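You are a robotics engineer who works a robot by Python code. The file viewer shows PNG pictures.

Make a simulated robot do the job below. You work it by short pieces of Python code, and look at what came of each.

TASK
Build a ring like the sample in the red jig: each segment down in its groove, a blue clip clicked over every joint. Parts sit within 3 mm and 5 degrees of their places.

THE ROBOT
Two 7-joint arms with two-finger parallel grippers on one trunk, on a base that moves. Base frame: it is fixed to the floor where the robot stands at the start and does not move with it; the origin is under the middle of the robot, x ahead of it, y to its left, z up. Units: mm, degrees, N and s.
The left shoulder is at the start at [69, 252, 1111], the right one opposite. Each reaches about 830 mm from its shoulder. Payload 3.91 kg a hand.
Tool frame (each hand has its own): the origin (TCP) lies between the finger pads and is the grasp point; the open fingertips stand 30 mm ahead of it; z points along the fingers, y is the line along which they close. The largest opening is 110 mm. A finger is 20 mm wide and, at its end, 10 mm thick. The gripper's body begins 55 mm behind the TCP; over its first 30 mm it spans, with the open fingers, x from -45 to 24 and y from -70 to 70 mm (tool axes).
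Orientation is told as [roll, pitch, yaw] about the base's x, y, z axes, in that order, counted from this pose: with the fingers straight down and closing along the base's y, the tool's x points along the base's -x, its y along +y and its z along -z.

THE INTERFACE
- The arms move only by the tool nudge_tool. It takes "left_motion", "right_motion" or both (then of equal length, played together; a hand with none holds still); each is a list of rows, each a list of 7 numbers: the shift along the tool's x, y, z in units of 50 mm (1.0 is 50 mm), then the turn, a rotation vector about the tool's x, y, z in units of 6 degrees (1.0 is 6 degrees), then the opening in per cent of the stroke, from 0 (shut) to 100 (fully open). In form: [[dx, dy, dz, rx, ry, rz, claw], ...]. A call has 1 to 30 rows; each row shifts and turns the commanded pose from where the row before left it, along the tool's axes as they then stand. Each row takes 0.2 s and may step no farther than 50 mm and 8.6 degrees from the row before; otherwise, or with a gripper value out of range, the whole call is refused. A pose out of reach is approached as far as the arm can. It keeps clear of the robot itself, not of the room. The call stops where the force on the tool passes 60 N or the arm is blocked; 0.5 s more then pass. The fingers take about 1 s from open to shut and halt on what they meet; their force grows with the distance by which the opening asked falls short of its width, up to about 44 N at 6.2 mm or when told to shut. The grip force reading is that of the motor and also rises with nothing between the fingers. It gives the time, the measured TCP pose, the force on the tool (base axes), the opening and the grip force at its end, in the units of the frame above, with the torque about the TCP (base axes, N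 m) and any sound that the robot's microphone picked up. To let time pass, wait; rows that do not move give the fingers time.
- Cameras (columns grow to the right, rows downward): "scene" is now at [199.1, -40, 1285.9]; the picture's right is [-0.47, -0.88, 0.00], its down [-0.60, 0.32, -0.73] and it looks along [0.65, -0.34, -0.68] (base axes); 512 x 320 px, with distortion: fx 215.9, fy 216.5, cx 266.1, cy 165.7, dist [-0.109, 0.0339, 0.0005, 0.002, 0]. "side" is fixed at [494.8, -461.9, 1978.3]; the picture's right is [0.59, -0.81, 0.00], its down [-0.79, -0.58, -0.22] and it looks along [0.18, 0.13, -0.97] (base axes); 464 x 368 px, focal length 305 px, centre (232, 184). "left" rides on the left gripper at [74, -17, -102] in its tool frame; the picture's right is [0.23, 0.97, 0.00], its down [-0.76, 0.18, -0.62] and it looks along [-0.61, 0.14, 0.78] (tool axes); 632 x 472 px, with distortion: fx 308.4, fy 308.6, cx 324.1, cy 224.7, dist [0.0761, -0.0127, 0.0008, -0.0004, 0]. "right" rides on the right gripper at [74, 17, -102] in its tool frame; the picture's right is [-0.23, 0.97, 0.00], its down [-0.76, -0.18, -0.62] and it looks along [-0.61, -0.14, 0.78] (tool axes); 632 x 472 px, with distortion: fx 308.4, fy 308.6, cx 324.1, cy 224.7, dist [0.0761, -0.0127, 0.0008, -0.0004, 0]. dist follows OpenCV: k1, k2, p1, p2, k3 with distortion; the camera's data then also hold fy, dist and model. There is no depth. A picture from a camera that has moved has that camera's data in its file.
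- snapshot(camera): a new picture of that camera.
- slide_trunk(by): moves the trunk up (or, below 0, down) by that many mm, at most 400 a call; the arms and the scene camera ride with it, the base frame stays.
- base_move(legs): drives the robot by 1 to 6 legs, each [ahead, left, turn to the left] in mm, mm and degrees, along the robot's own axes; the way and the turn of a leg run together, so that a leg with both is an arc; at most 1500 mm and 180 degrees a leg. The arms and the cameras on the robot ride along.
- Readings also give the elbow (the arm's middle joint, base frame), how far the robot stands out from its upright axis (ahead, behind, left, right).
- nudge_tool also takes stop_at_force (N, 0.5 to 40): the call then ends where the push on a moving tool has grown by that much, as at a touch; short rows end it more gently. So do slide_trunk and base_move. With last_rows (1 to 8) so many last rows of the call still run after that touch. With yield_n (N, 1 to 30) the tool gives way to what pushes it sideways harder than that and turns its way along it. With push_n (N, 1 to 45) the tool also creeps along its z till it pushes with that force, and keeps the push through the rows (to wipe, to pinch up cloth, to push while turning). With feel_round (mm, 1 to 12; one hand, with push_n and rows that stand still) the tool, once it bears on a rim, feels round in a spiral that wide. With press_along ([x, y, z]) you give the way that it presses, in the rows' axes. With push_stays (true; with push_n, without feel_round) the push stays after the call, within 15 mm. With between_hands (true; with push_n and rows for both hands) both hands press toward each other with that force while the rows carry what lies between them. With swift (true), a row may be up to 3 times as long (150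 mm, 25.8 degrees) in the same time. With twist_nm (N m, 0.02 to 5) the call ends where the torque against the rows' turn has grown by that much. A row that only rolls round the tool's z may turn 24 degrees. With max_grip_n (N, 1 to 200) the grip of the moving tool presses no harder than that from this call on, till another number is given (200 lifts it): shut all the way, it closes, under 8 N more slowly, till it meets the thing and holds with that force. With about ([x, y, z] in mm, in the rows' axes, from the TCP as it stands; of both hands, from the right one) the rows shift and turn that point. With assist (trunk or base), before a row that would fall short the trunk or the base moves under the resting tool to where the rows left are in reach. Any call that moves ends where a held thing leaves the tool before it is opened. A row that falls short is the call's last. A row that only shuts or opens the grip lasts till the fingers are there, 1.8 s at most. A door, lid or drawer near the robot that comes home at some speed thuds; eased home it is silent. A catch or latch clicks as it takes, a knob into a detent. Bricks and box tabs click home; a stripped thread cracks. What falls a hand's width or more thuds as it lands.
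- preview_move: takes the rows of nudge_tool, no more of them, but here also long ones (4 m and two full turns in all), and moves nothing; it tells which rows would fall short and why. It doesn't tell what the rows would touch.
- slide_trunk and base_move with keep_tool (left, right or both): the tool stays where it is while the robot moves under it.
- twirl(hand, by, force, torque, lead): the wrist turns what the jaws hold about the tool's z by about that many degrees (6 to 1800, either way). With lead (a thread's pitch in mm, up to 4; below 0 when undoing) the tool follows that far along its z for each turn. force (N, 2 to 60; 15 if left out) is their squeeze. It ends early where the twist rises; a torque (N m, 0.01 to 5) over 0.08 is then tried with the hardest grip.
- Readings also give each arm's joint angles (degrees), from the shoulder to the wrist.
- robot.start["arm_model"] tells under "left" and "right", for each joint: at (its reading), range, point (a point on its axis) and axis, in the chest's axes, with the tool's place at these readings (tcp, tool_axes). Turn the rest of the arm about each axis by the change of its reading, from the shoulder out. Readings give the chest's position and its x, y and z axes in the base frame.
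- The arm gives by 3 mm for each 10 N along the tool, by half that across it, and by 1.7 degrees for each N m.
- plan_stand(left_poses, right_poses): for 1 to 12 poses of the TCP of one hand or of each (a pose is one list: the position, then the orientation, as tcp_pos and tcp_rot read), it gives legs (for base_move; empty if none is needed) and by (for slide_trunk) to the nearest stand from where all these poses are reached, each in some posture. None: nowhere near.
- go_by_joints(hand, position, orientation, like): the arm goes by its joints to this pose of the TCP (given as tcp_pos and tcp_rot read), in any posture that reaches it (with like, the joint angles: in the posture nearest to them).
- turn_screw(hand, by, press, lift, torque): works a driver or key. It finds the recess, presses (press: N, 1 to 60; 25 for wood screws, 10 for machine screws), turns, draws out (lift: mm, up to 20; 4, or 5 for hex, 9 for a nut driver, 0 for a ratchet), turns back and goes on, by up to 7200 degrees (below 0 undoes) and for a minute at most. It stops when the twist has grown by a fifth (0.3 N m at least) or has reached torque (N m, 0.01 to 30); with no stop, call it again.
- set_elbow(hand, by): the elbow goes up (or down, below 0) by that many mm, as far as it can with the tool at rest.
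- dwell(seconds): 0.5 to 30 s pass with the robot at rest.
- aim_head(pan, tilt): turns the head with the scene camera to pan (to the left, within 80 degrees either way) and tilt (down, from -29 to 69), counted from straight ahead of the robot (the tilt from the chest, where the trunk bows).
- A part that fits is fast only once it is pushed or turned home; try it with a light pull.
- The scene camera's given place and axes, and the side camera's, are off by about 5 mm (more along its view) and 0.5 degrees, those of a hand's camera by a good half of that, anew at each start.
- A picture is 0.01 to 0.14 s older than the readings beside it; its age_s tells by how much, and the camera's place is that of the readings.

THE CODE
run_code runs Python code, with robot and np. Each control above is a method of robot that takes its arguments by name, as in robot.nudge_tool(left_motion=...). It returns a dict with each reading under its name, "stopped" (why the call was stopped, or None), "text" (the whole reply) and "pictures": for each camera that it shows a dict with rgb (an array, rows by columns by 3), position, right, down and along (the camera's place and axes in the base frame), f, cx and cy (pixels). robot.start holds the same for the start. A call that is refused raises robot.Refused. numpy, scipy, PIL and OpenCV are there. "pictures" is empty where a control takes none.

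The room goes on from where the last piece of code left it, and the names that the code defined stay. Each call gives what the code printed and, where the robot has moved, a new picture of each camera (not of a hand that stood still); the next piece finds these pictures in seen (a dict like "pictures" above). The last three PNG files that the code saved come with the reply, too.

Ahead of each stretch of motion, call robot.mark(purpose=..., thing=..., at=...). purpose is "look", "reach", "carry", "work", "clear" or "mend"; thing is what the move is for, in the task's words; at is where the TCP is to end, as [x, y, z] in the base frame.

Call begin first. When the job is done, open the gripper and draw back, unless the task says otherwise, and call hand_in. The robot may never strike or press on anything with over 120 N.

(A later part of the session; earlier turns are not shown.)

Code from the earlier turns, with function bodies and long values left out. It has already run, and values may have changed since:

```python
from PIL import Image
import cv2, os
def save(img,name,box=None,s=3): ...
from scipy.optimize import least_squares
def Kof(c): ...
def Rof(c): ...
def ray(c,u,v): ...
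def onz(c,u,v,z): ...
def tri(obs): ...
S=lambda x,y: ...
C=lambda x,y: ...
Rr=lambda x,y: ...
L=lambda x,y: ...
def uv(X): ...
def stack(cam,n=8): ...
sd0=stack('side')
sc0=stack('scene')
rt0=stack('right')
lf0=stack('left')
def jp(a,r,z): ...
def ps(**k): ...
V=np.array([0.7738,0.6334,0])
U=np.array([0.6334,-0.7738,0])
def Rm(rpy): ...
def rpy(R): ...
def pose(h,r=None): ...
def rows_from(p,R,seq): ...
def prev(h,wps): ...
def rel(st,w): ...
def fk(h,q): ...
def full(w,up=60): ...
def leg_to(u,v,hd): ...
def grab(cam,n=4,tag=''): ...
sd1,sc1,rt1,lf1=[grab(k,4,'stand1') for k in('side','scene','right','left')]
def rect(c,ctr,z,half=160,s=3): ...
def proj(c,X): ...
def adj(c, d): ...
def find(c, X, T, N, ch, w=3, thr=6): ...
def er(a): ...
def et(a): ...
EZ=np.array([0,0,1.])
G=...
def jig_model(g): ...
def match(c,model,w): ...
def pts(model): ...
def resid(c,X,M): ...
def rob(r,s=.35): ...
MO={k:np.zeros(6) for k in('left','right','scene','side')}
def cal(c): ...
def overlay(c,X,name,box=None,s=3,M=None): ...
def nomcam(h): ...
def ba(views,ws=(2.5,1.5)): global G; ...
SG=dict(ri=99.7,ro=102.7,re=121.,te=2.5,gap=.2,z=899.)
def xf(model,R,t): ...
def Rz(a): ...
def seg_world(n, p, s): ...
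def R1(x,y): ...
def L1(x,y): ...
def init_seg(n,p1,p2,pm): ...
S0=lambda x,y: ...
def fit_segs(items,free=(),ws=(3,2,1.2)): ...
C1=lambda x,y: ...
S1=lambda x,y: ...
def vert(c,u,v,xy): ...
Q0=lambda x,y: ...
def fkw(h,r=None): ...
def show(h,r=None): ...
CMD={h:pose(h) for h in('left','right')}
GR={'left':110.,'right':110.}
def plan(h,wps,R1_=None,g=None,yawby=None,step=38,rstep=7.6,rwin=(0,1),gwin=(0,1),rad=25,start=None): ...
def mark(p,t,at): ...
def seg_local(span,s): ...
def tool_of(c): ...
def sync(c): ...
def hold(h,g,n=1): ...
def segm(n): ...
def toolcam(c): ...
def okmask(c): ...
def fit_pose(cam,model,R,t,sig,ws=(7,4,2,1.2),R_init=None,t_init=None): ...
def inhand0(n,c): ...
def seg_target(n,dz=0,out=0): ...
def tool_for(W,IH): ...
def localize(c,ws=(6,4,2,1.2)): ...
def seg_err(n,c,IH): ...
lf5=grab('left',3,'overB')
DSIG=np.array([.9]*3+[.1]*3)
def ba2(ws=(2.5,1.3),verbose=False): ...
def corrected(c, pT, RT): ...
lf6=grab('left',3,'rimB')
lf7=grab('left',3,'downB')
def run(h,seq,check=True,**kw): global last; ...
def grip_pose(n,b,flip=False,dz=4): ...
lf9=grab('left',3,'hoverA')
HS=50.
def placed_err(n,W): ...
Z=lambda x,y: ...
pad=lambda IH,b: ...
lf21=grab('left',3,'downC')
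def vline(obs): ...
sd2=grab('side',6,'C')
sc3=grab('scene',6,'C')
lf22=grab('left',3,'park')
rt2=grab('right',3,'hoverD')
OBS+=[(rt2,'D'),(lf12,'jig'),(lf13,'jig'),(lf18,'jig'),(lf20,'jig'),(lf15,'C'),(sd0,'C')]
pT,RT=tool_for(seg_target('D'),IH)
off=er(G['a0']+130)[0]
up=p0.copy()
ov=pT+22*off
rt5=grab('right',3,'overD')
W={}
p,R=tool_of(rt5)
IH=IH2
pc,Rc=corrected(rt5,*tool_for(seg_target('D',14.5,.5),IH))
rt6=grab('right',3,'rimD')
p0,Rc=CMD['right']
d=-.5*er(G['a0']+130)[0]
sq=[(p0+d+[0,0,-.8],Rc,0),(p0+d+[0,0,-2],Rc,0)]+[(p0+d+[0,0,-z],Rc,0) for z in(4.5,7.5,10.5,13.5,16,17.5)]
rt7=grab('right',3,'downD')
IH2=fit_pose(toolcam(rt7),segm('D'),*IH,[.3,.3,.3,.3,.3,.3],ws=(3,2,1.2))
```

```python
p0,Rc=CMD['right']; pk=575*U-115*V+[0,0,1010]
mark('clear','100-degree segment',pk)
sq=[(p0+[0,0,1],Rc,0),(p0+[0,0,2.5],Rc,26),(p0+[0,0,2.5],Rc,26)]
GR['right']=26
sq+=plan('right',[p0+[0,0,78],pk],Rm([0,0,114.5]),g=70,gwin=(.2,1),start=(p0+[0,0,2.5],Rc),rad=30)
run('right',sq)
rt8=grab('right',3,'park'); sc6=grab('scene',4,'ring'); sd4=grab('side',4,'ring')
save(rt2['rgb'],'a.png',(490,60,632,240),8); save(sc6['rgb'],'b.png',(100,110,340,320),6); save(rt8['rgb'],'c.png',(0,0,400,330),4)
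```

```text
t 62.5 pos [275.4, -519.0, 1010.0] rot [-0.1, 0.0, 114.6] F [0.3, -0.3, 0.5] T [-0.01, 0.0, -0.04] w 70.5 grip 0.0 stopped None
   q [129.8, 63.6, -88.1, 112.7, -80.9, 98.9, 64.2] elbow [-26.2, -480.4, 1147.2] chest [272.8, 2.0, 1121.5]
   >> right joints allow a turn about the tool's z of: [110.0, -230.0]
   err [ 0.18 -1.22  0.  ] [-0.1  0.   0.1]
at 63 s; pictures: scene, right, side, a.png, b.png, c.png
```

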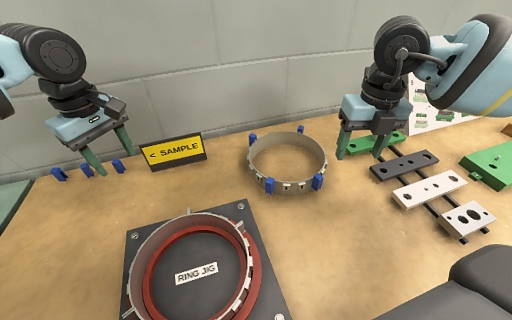

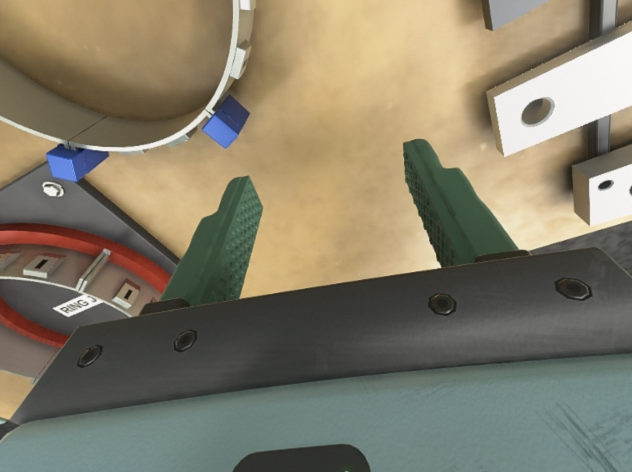

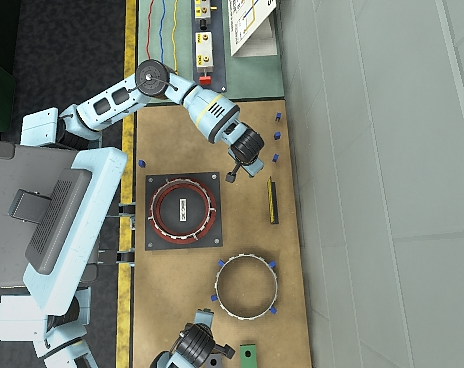

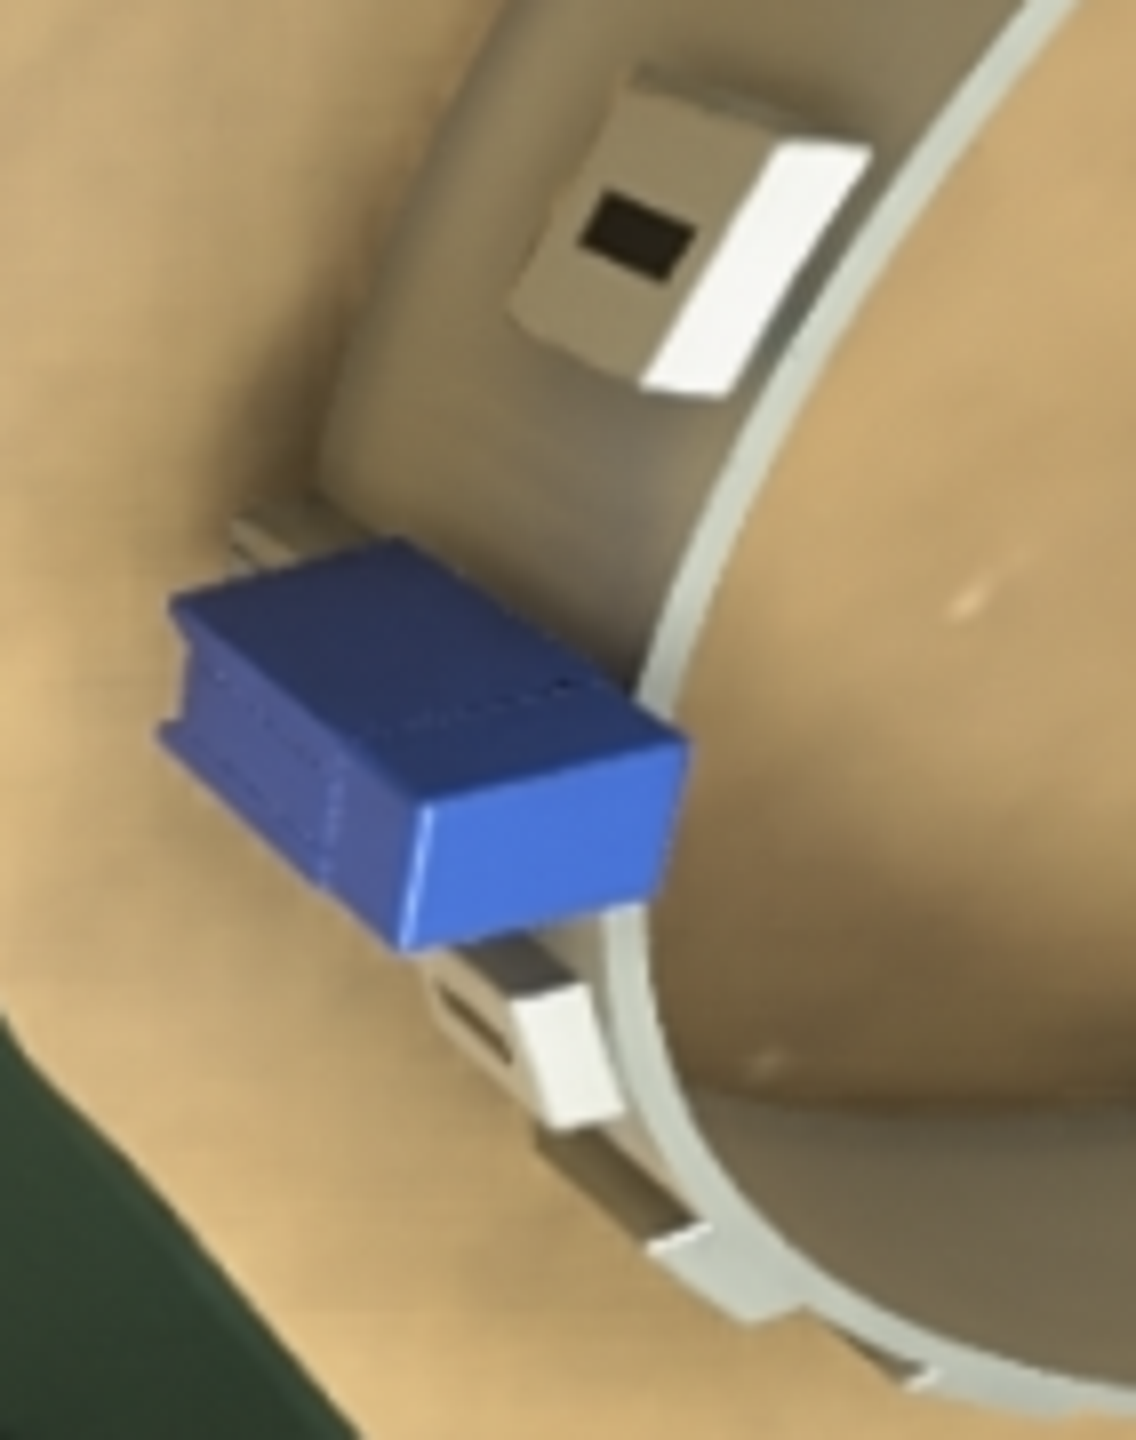

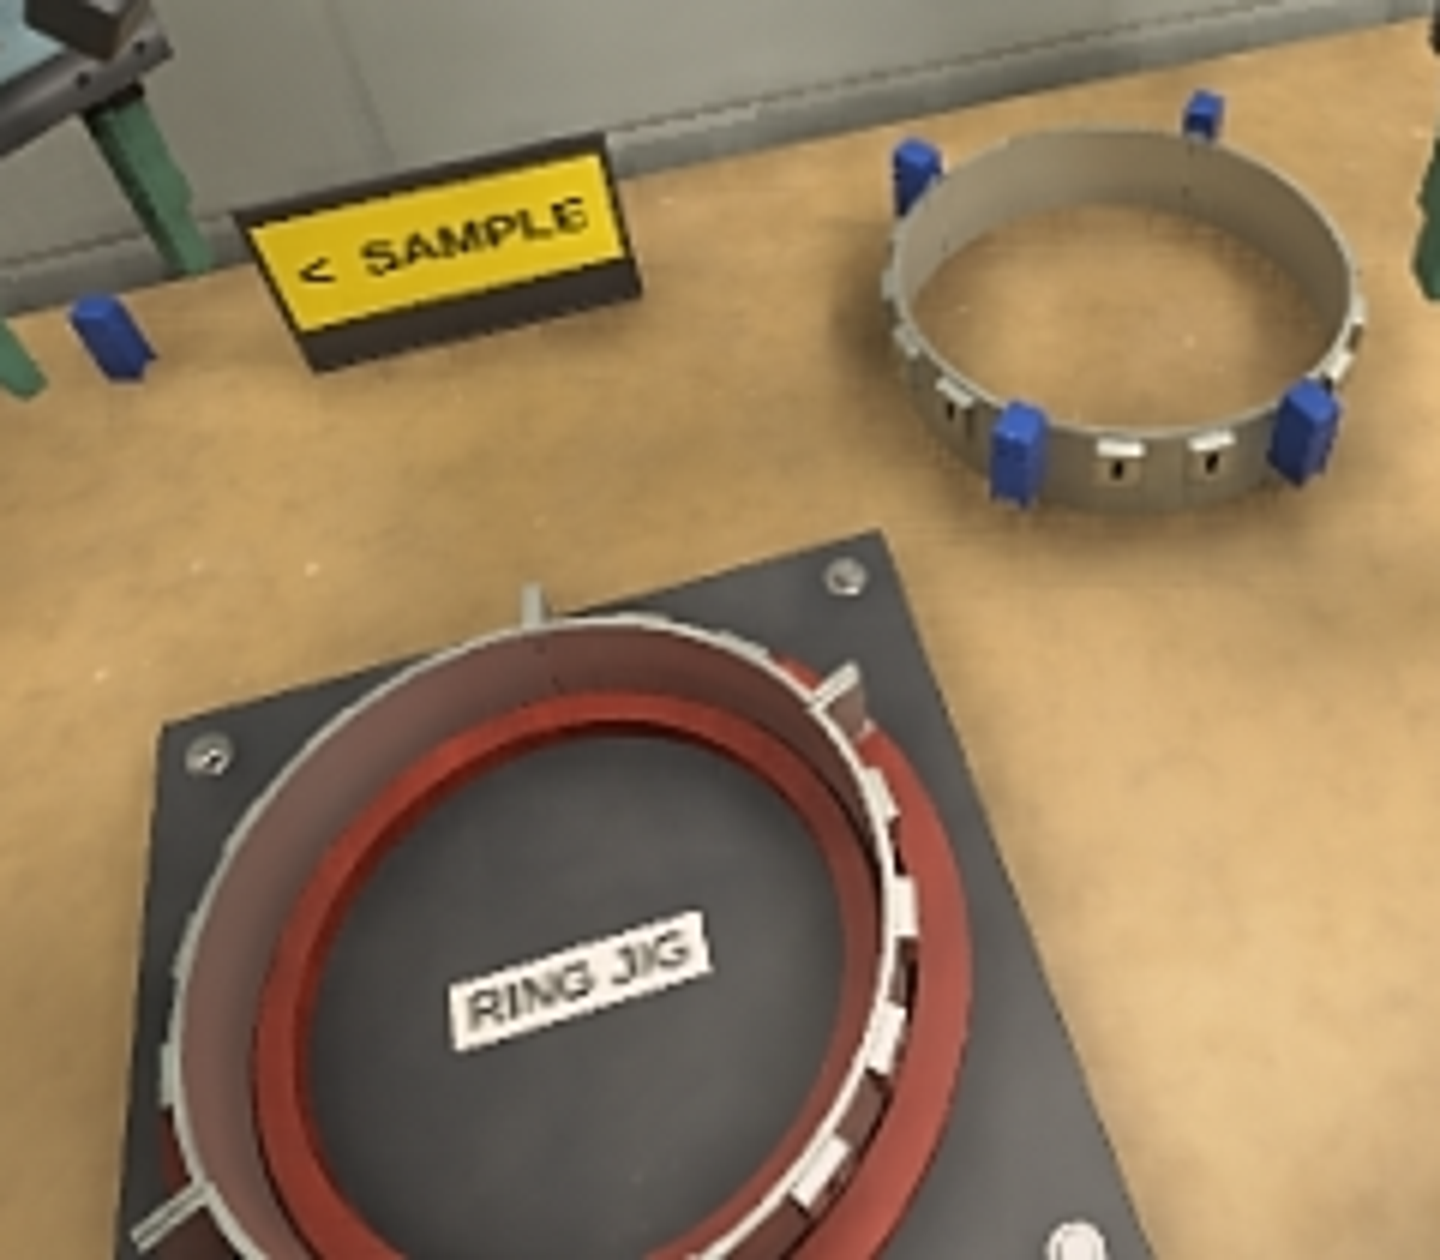

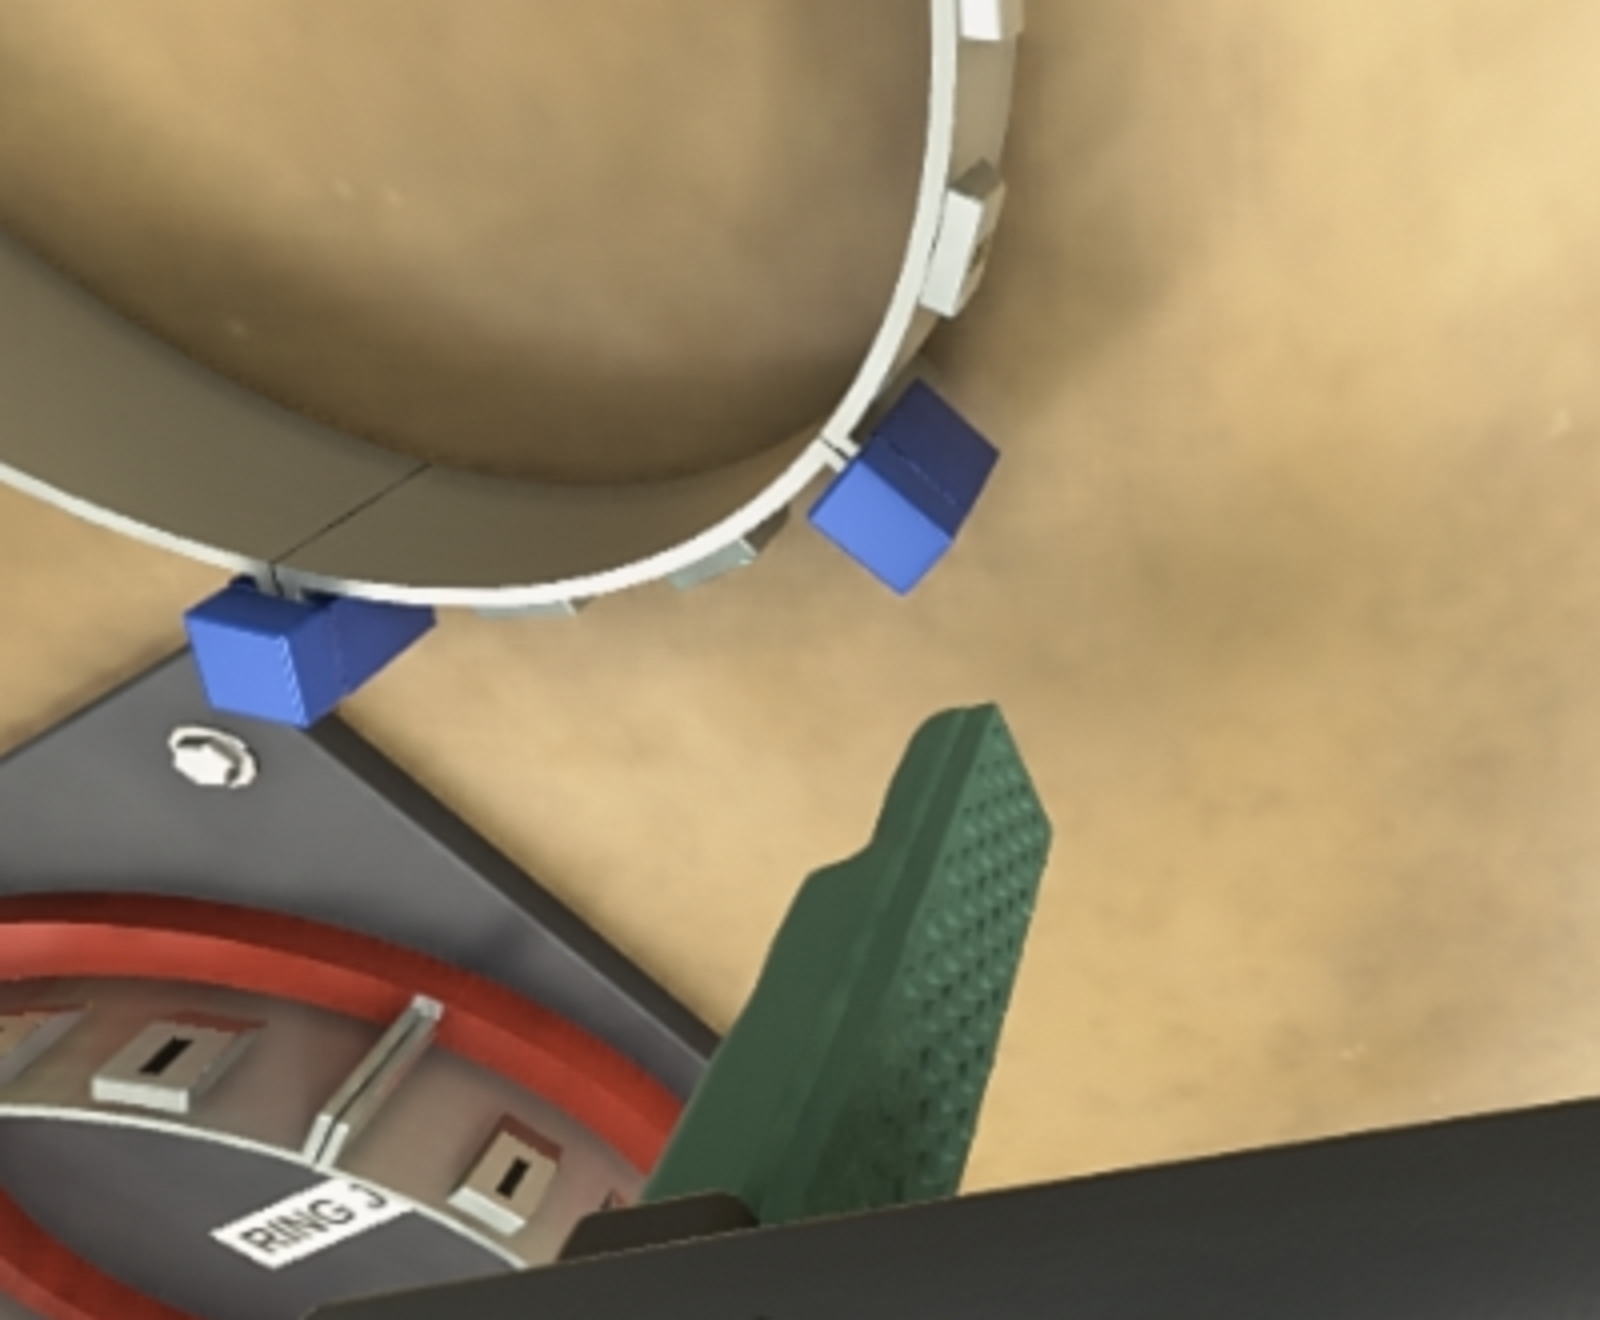

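```python
CG=dict(L=20.,W=14.,H=45.,rc=114.,dz=12.)
def clip_model(g,cam_local,inner=False):
    # origin: middle of top face; x toward the closed back. Returns outline edges as seen from cam_local.
    hx,hy,H=g['L']/2,g['W']/2,g['H']; cl=np.array(cam_local); ctr=np.array([0,0,-H/2]); h=np.array([hx,hy,H/2]); h0=np.array([10,7,22.5])
    vis={(a,s):s*(cl[a]-[0,0,-22.5][a])>h0[a] for a in range(3) for s in(-1,1)}; I=np.eye(3)
    X=[];T=[];N=[];X2=[];T2=[];N2=[]
    for ax in range(3):
        a,b=[k for k in range(3) if k!=ax]
        for sa in(-1,1):
            for sb in(-1,1):
                if ax==1 and sb==-1: continue
                n=[8,6,14][ax]; t=np.linspace(-.8,.8,n)[:,None]
                Pn=ctr+sa*h[a]*I[a]+sb*h[b]*I[b]+t*h[ax]*I[ax]
                if vis[a,sa]!=vis[b,sb]: X.append(Pn);T.append(np.tile(I[ax],(n,1)));N.append(np.tile(-sa*I[a]-sb*I[b],(n,1)))
                elif vis[a,sa] and b==2 and sb==1: X2.append(Pn);T2.append(np.tile(I[ax],(n,1)));N2.append(np.tile(-sa*I[a],(n,1)))
    out=[(np.vstack(X),np.vstack(T),np.vstack(N),(-.5,-.5,1))]
    if inner and X2: out.append((np.vstack(X2),np.vstack(T2),np.vstack(N2),(0,0,1)))
    return out
SM=np.array([441.,-561.,148.])
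def sample_models(x,g,c):
    ctr=np.array([x[0],x[1],SG['z']]); out=[]
    a=np.array([t for t in np.arange(0,360,2.) if min(abs((t-m+180)%360-180) for m in(0,-60))>9])+x[2]
    out.append((np.vstack([ctr+SG['ri']*er(a),ctr+SG['ro']*er(a)]),np.vstack([et(a)]*2),np.vstack([er(a),-er(a)]),(0,.3,.7)))
    for b in(0,-60):
        R=Rz(x[2]+b); t=ctr+g['rc']*er(x[2]+b)[0]+g['dz']*EZ
        R_=Rz(148+b); t_=np.array([441,-561,911])+114*er(148+b)[0]
        out+=xf(clip_model(g,R_.T@(c['position']-t_)),R,t)
    return out
print(onz(cal(rt8),880/4,523/4,911),onz(cal(rt8),250/4,668/4,911))
a,b=onz(cal(rt8),880/4,523/4,911),onz(cal(rt8),250/4,668/4,911)
ang=np.degrees(np.arctan2(*(b-a)[1::-1]))+120; SM=np.r_[(a-114*er(ang)[0])[:2],ang]; print(SM)
vs=[rt0,rt1,rt2,rt8]; rt8['d']=np.zeros(6); ds0=np.array([c['d'] for c in vs]); x=np.r_[SM,list(CG.values()),ds0.ravel()]
for w in(5,3,2,1.2):
    un=lambda x:(x[:3],dict(zip(CG,x[3:8])),x[8:].reshape(-1,6))
    s_,g_,d_=un(x); Ms=[match(adj(c,MO['right']+d),sample_models(s_,g_,c),w) for c,d in zip(vs,d_)]
    def f(x):
        s_,g_,d_=un(x); return np.concatenate([.6*rob(resid(adj(c,MO['right']+d),pts(sample_models(s_,g_,c)),M),max(w/4,.3)) for c,d,M in zip(vs,d_,Ms)]+[((d_-ds0)/DSIG*1.5).ravel()])
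    sol=least_squares(f,x); x=sol.x
SM,CG,d_=un(x); print(SM,CG,d_-ds0,np.sqrt(np.diag(np.linalg.inv(sol.jac.T@sol.jac)))[:8])
overlay(adj(rt2,MO['right']+d_[2]),pts(sample_models(SM,CG,rt2)),'a.png',(490,100,610,210),10)
overlay(adj(rt8,MO['right']+d_[3]),pts(sample_models(SM,CG,rt8)),'b.png',(30,70,270,200),7)
```

```text
[ 342.99 -499.61  911.  ] [ 445.77 -450.52  911.  ]
[ 436.98 -564.13  145.53]
[ 438.03 -563.97  145.32] {'L': np.float64(18.708972190864156), 'W': np.float64(14.718356905851797), 'H': np.float64(41.09814427327812), 'rc': np.float64(115.05892773309762), 'dz': np.float64(11.414456042068586)} [[-0.   -0.06  0.    0.02 -0.01 -0.01]
 [ 0.31 -0.19 -0.12  0.02  0.03 -0.01]
 [ 0.1  -0.02  0.29  0.01 -0.02  0.01]
 [ 0.1   0.27 -0.57 -0.   -0.   -0.01]] [0.37 0.4  0.05 0.1  0.14 0.29 0.06 0.14]
at 63 s; pictures: a.png, b.png
```

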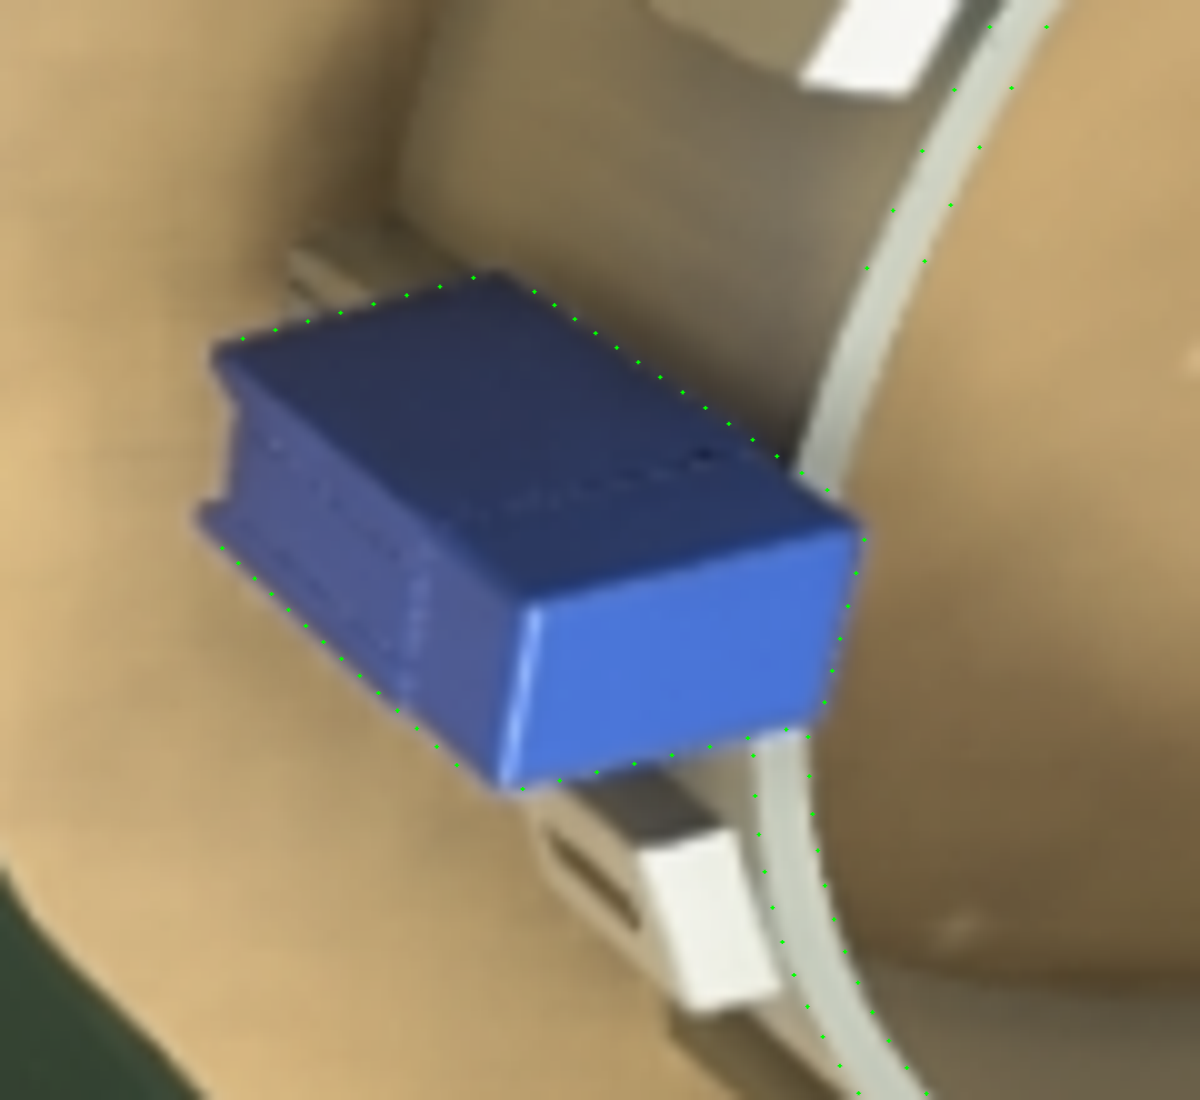

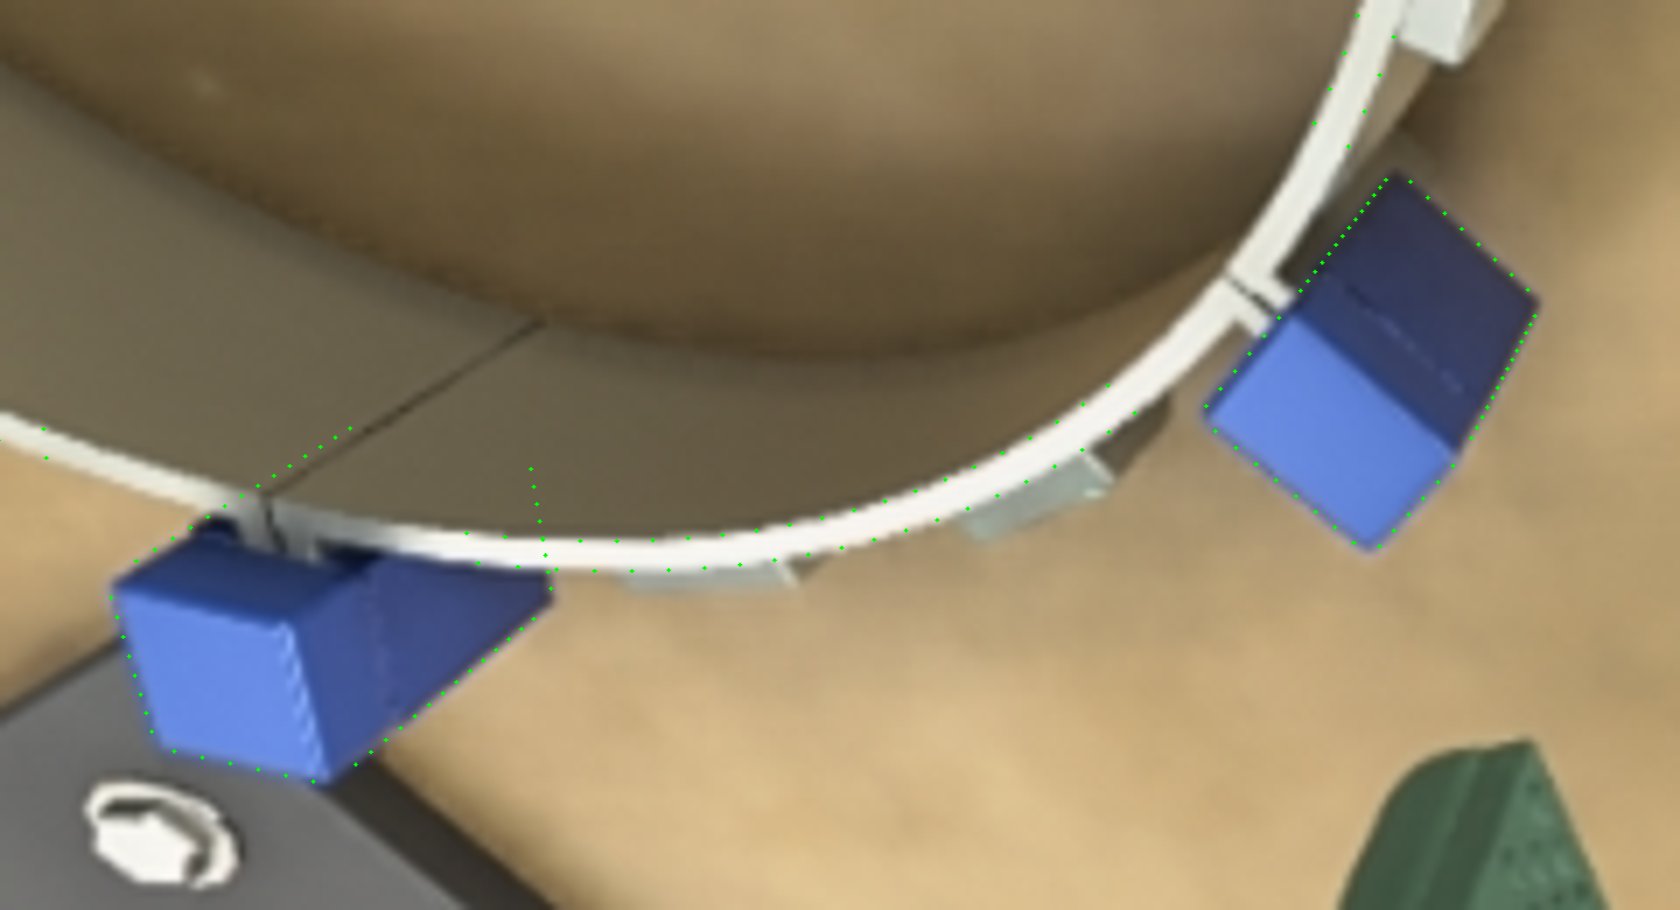

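```python
CG={k:float(v) for k,v in CG.items()}
Y=lambda x,y:(cal(lf22),(x+.5)/2.8-.5,(y+.5)/2.8-.5)
for a,b in[((1255,565),(243,495)),((1240,585),(225,483)),((1272,545),(262,510))]:
    X,e=tri([Z(*a),Y(*b)]);print('wall',uv(X),e)
tc=toolcam(lf0)
for u,v in[(82,224),(547,300),(8,298),(602,377)]:
    r=ray(tc,u,v);o=tc['position']; print('body',o+r*(22-o[0])/r[0],o+r*(-55-o[2])/r[2])
KP={1:np.array([563,8,-150.]),2:np.array([1021.5,-298,24.]),3:np.array([953,-339,170.]),4:np.array([876,-384.5,191.])}
def clip_world(k): return Rz(KP[k][2]),np.array([*KP[k][:2],SG['z']-HS+CG['H']])
def fit_clip(k,views,ws=(4,2.5,1.3),inner=False):
    cs=[cal(c) for c in views]
    for c,v in zip(cs,views): c['ok']=okmask(v)
    for w in ws:
        R,t=clip_world(k); ms=[clip_model(CG,R.T@(c['position']-t),inner) for c in cs]
        Ms=[match(c,xf(m,R,t),w if c['cam'] in('left','right') else min(w,1.5)) for c,m in zip(cs,ms)]
        f=lambda x:np.concatenate([(.6 if c['cam'] in('left','right') else .25)*rob(resid(c,pts(m)@Rz(x[2]).T+[x[0],x[1],t[2]],M),max(w/4,.35)) for c,m,M in zip(cs,ms,Ms)])
        s=least_squares(f,KP[k]); KP[k]=s.x
    print('clip',k,KP[k],uv(clip_world(k)[1]),'+-',np.sqrt(np.diag(np.linalg.inv(s.jac.T@s.jac))),[len(M[0]) for M in Ms])
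def clip_pts(c,R,t,inner=True): return pts(xf(clip_model(CG,R.T@(c['position']-t),inner),R,t))
def clip_view(c,R,t,half=30,size=480):
    u,v=proj(c,t-20*R[:,2])[0]; u,v=int(u),int(v); return overlay(c,clip_pts(c,R,t),None,(u-half,v-half,u+half,v+half),size/2/half)
fit_clip(1,[rt0,lf9,sd0]);fit_clip(2,[sd2,sc3]);fit_clip(3,[sd2,sc3,lf5,lf6]);fit_clip(4,[lf22,lf9,sd2])
Image.fromarray(np.vstack([np.hstack([clip_view(cal(c),*clip_world(k),h) for k,c,h in row]) for row in([(1,lf9,40),(2,sc3,12),(3,lf5,40),(4,lf22,30)],[(1,rt0,20),(2,sd2,10),(3,sc3,12),(4,lf9,30)])])).save('a.png')
# side picture: right hand with tool-frame boxes
p,R=tool_of(lf22)
def boxpts(x0,x1,y0,y1,z):
    t=np.linspace(0,1,15)[:,None]; c=np.array([[x0,y0,z],[x1,y0,z],[x1,y1,z],[x0,y1,z],[x0,y0,z]],float); return np.vstack([c[i]+(c[i+1]-c[i])*t for i in range(4)])
BX=np.vstack([boxpts(-45,24,-70,70,-55),boxpts(-45,24,-70,70,-85),50*er(np.arange(0,360,10.))-190*EZ])
i1=overlay(cal(sd4),BX@R.T+p,None,(205,115,285,195),11)
p,R=tool_of(rt8); i2=overlay(cal(sc6),BX@R.T+p,None,(300,5,460,165),5.5)
Image.fromarray(np.hstack([i1,i2])).save('b.png')
```

```text
wall [929.79 303.74 873.38] [array([-0.5, -0.9]), array([-1.1,  0.2])]
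wall [929.69 298.67 873.49] [array([-0.4, -0.7]), array([-0.9,  0.2])]
wall [928.38 309.65 875.65] [array([-0.7, -1.2]), array([-1.5,  0.3])]
body [ 22.   -55.62 -54.39] [ 22.61 -55.16 -55.  ]
body [ 22.    55.73 -54.06] [ 22.93  54.45 -55.  ]
body [ 22.   -55.49 -73.17] [ -6.42 -76.91 -55.  ]
body [ 22.    55.64 -73.4 ] [ -6.96  95.45 -55.  ]
clip 1 [ 559.15    9.83 -144.84] [346.56 438.9  890.29] +- [0.41 0.2  0.66] [6, 42, 49]
clip 2 [1023.02 -298.35   25.36] [878.84 602.64 890.29] +- [1.37 0.57 6.26] [50, 50]
clip 3 [ 954.82 -339.56  176.51] [867.53 523.76 890.29] +- [1.35 0.66 4.73] [50, 45, 7, 3]
clip 4 [ 877.19 -384.85  196.31] [853.41 435.01 890.29] +- [0.18 0.12 1.14] [40, 25, 50]
at 63 s; pictures: a.png, b.png
```

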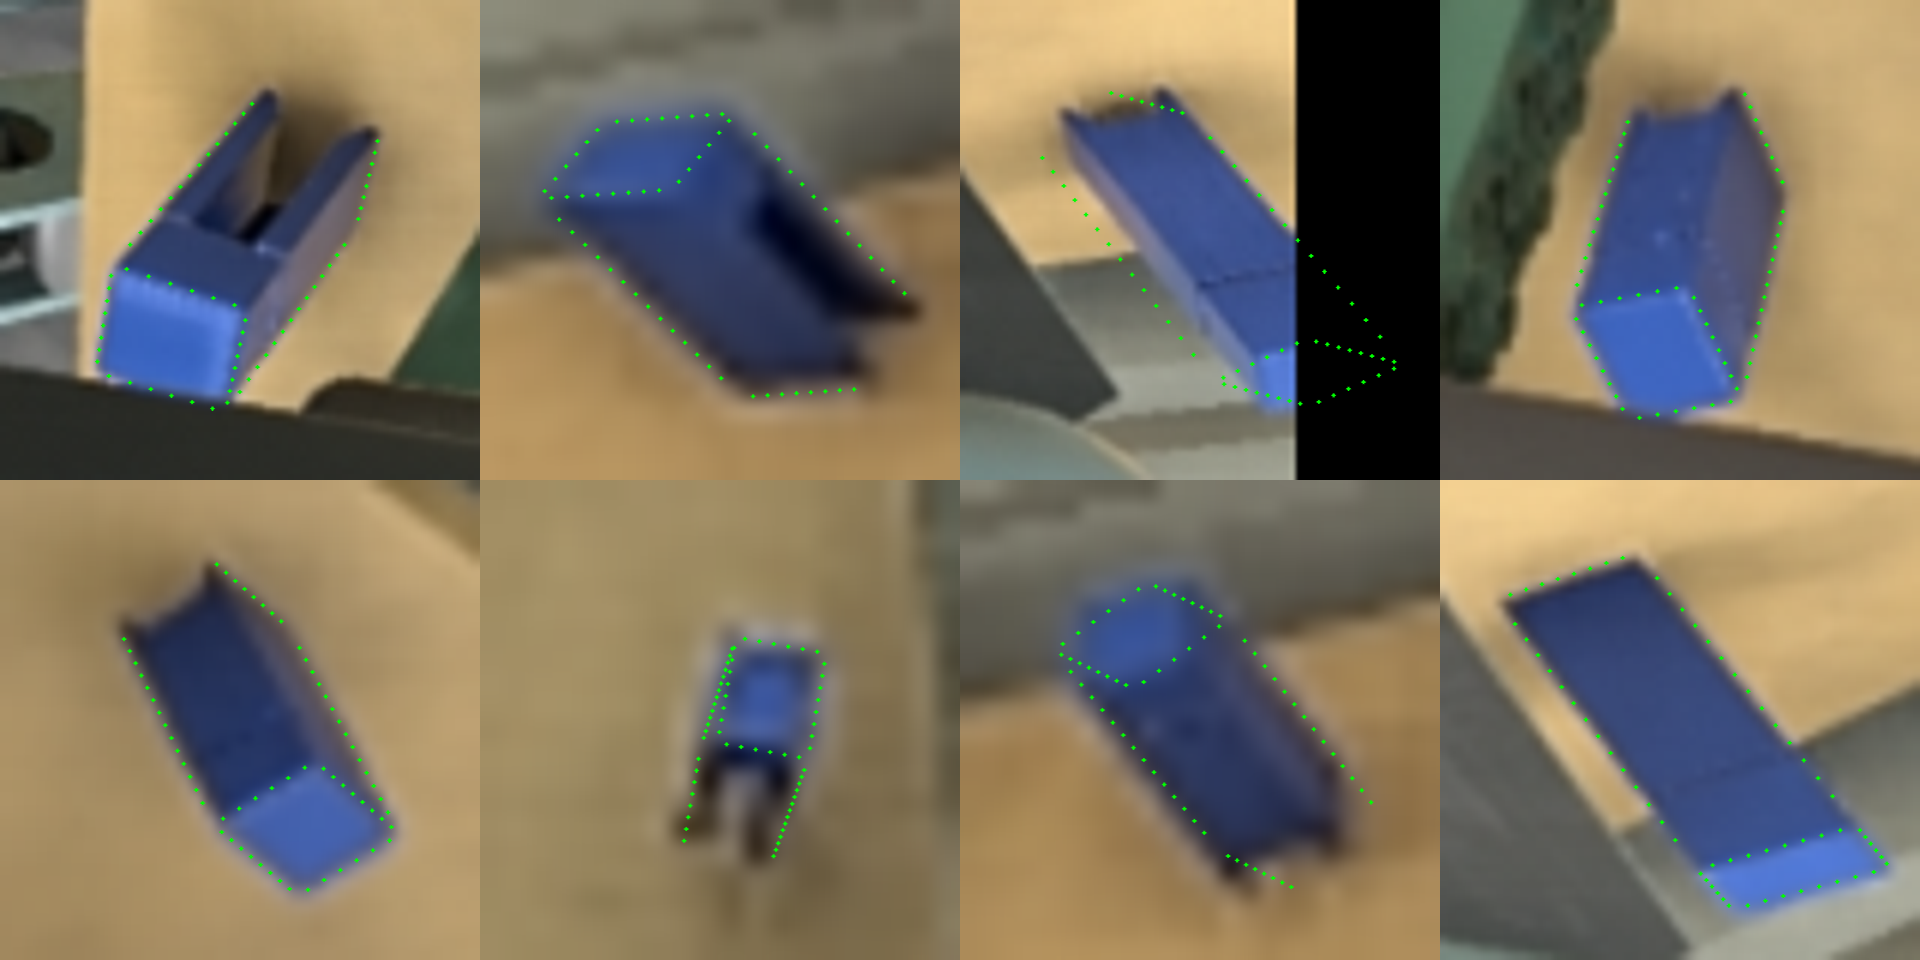

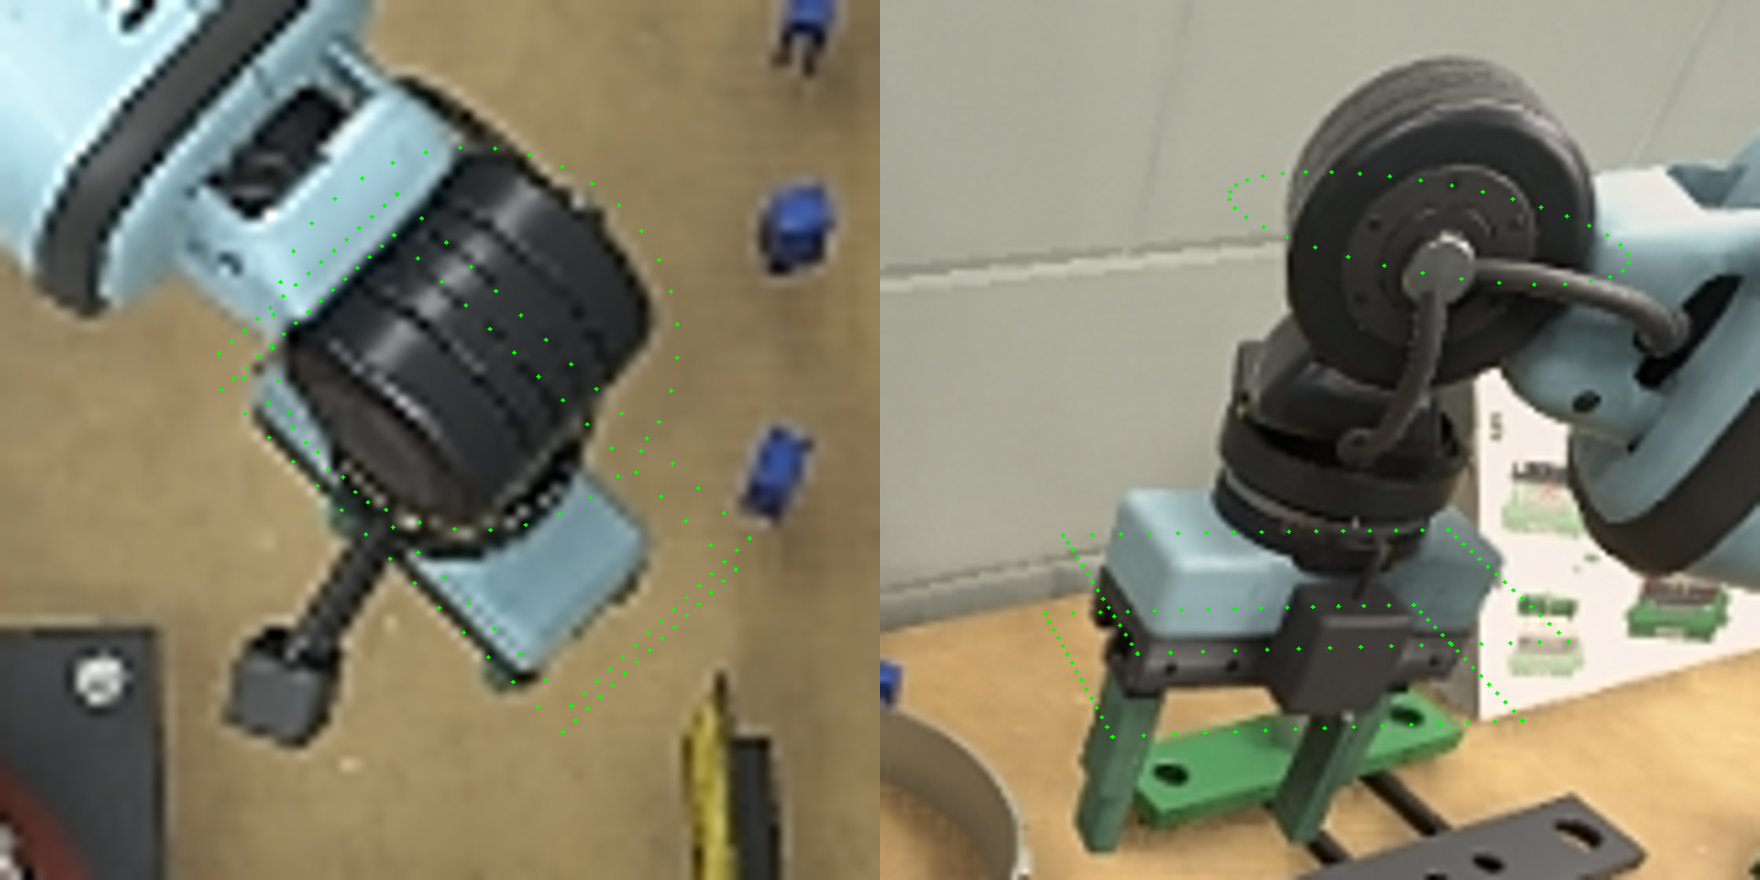

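```python
KP[3]=np.array([953,-339,145.]); fit_clip(3,[sd2,sc3,lf5,lf6,lf7],ws=(6,4,2.5,1.3))
for x,y in[(543,835),(590,855)]: print('leg foot',uv(onz(cal(sc0),x/3,y/3,0)))
def rect_uv(c,z,u0,u1,v0,v1,s):
    vv,uu=np.meshgrid(np.arange(v1,v0,-1/s),np.arange(u1,u0,-1/s))
    X=(uu[...,None]*U+vv[...,None]*V+z*EZ).reshape(-1,3); p=proj(c,X).reshape(*uu.shape,2).astype(np.float32)
    im=cv2.remap(c['rgb'],p[...,0],p[...,1],cv2.INTER_LINEAR); cv2.circle(im,(int((v1-213)*s),int((u1-118)*s)),5,(255,0,0),-1); return im
ims=[rect_uv(cal(c),0,-400,700,-400,850,.48) for c in(lf9,lf21,sd4,rt2,rt8,sd0)]
Image.fromarray(np.vstack([np.hstack(ims[:3]),np.hstack(ims[3:])])).save('a.png')
save(sd4['rgb'],'b.png',(0,60,200,368),4)
for k,y in((2,25),(3,-35),(4,16)): ps(left_poses=[[*KP[k][:2],905,0,0,y]])
ps(left_poses=[[*KP[k][:2],905,0,0,y] for k,y in((2,25),(3,-35),(4,16))])
ps(left_poses=[[*(879*U+850*V)[:2],1000,0,0,-50]])
ps(right_poses=[[*(800*U+330*V)[:2],1000,0,0,-50]])
```

```text
clip 3 [ 956.63 -339.02  140.72] [868.27 525.51 890.29] +- [0.81 0.62 1.88] [50, 50, 14, 7, 0]
leg foot [355.14 739.7    0.  ]
leg foot [363.73 635.73   0.  ]
legs: [[150.0, 0.0, 0.0], [0.0, 0.0, -30.0]]
by: 100.0
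legs: [[150.0, 0.0, 0.0], [0.0, 0.0, -15.0]]
by: 100.0
legs: [[75.0, 0.0, 0.0], [0.0, 0.0, -15.0]]
by: 0.0
legs: [[150.0, 0.0, 0.0], [0.0, 0.0, -30.0]]
by: 100.0
legs: [[75.0, 150.0, 0.0], [0.0, 0.0, -30.0]]
by: 100.0
legs: [[75.0, 150.0, 0.0], [0.0, 0.0, 15.0]]
by: 0.0
at 63 s; pictures: scene, side, a.png, b.png
```

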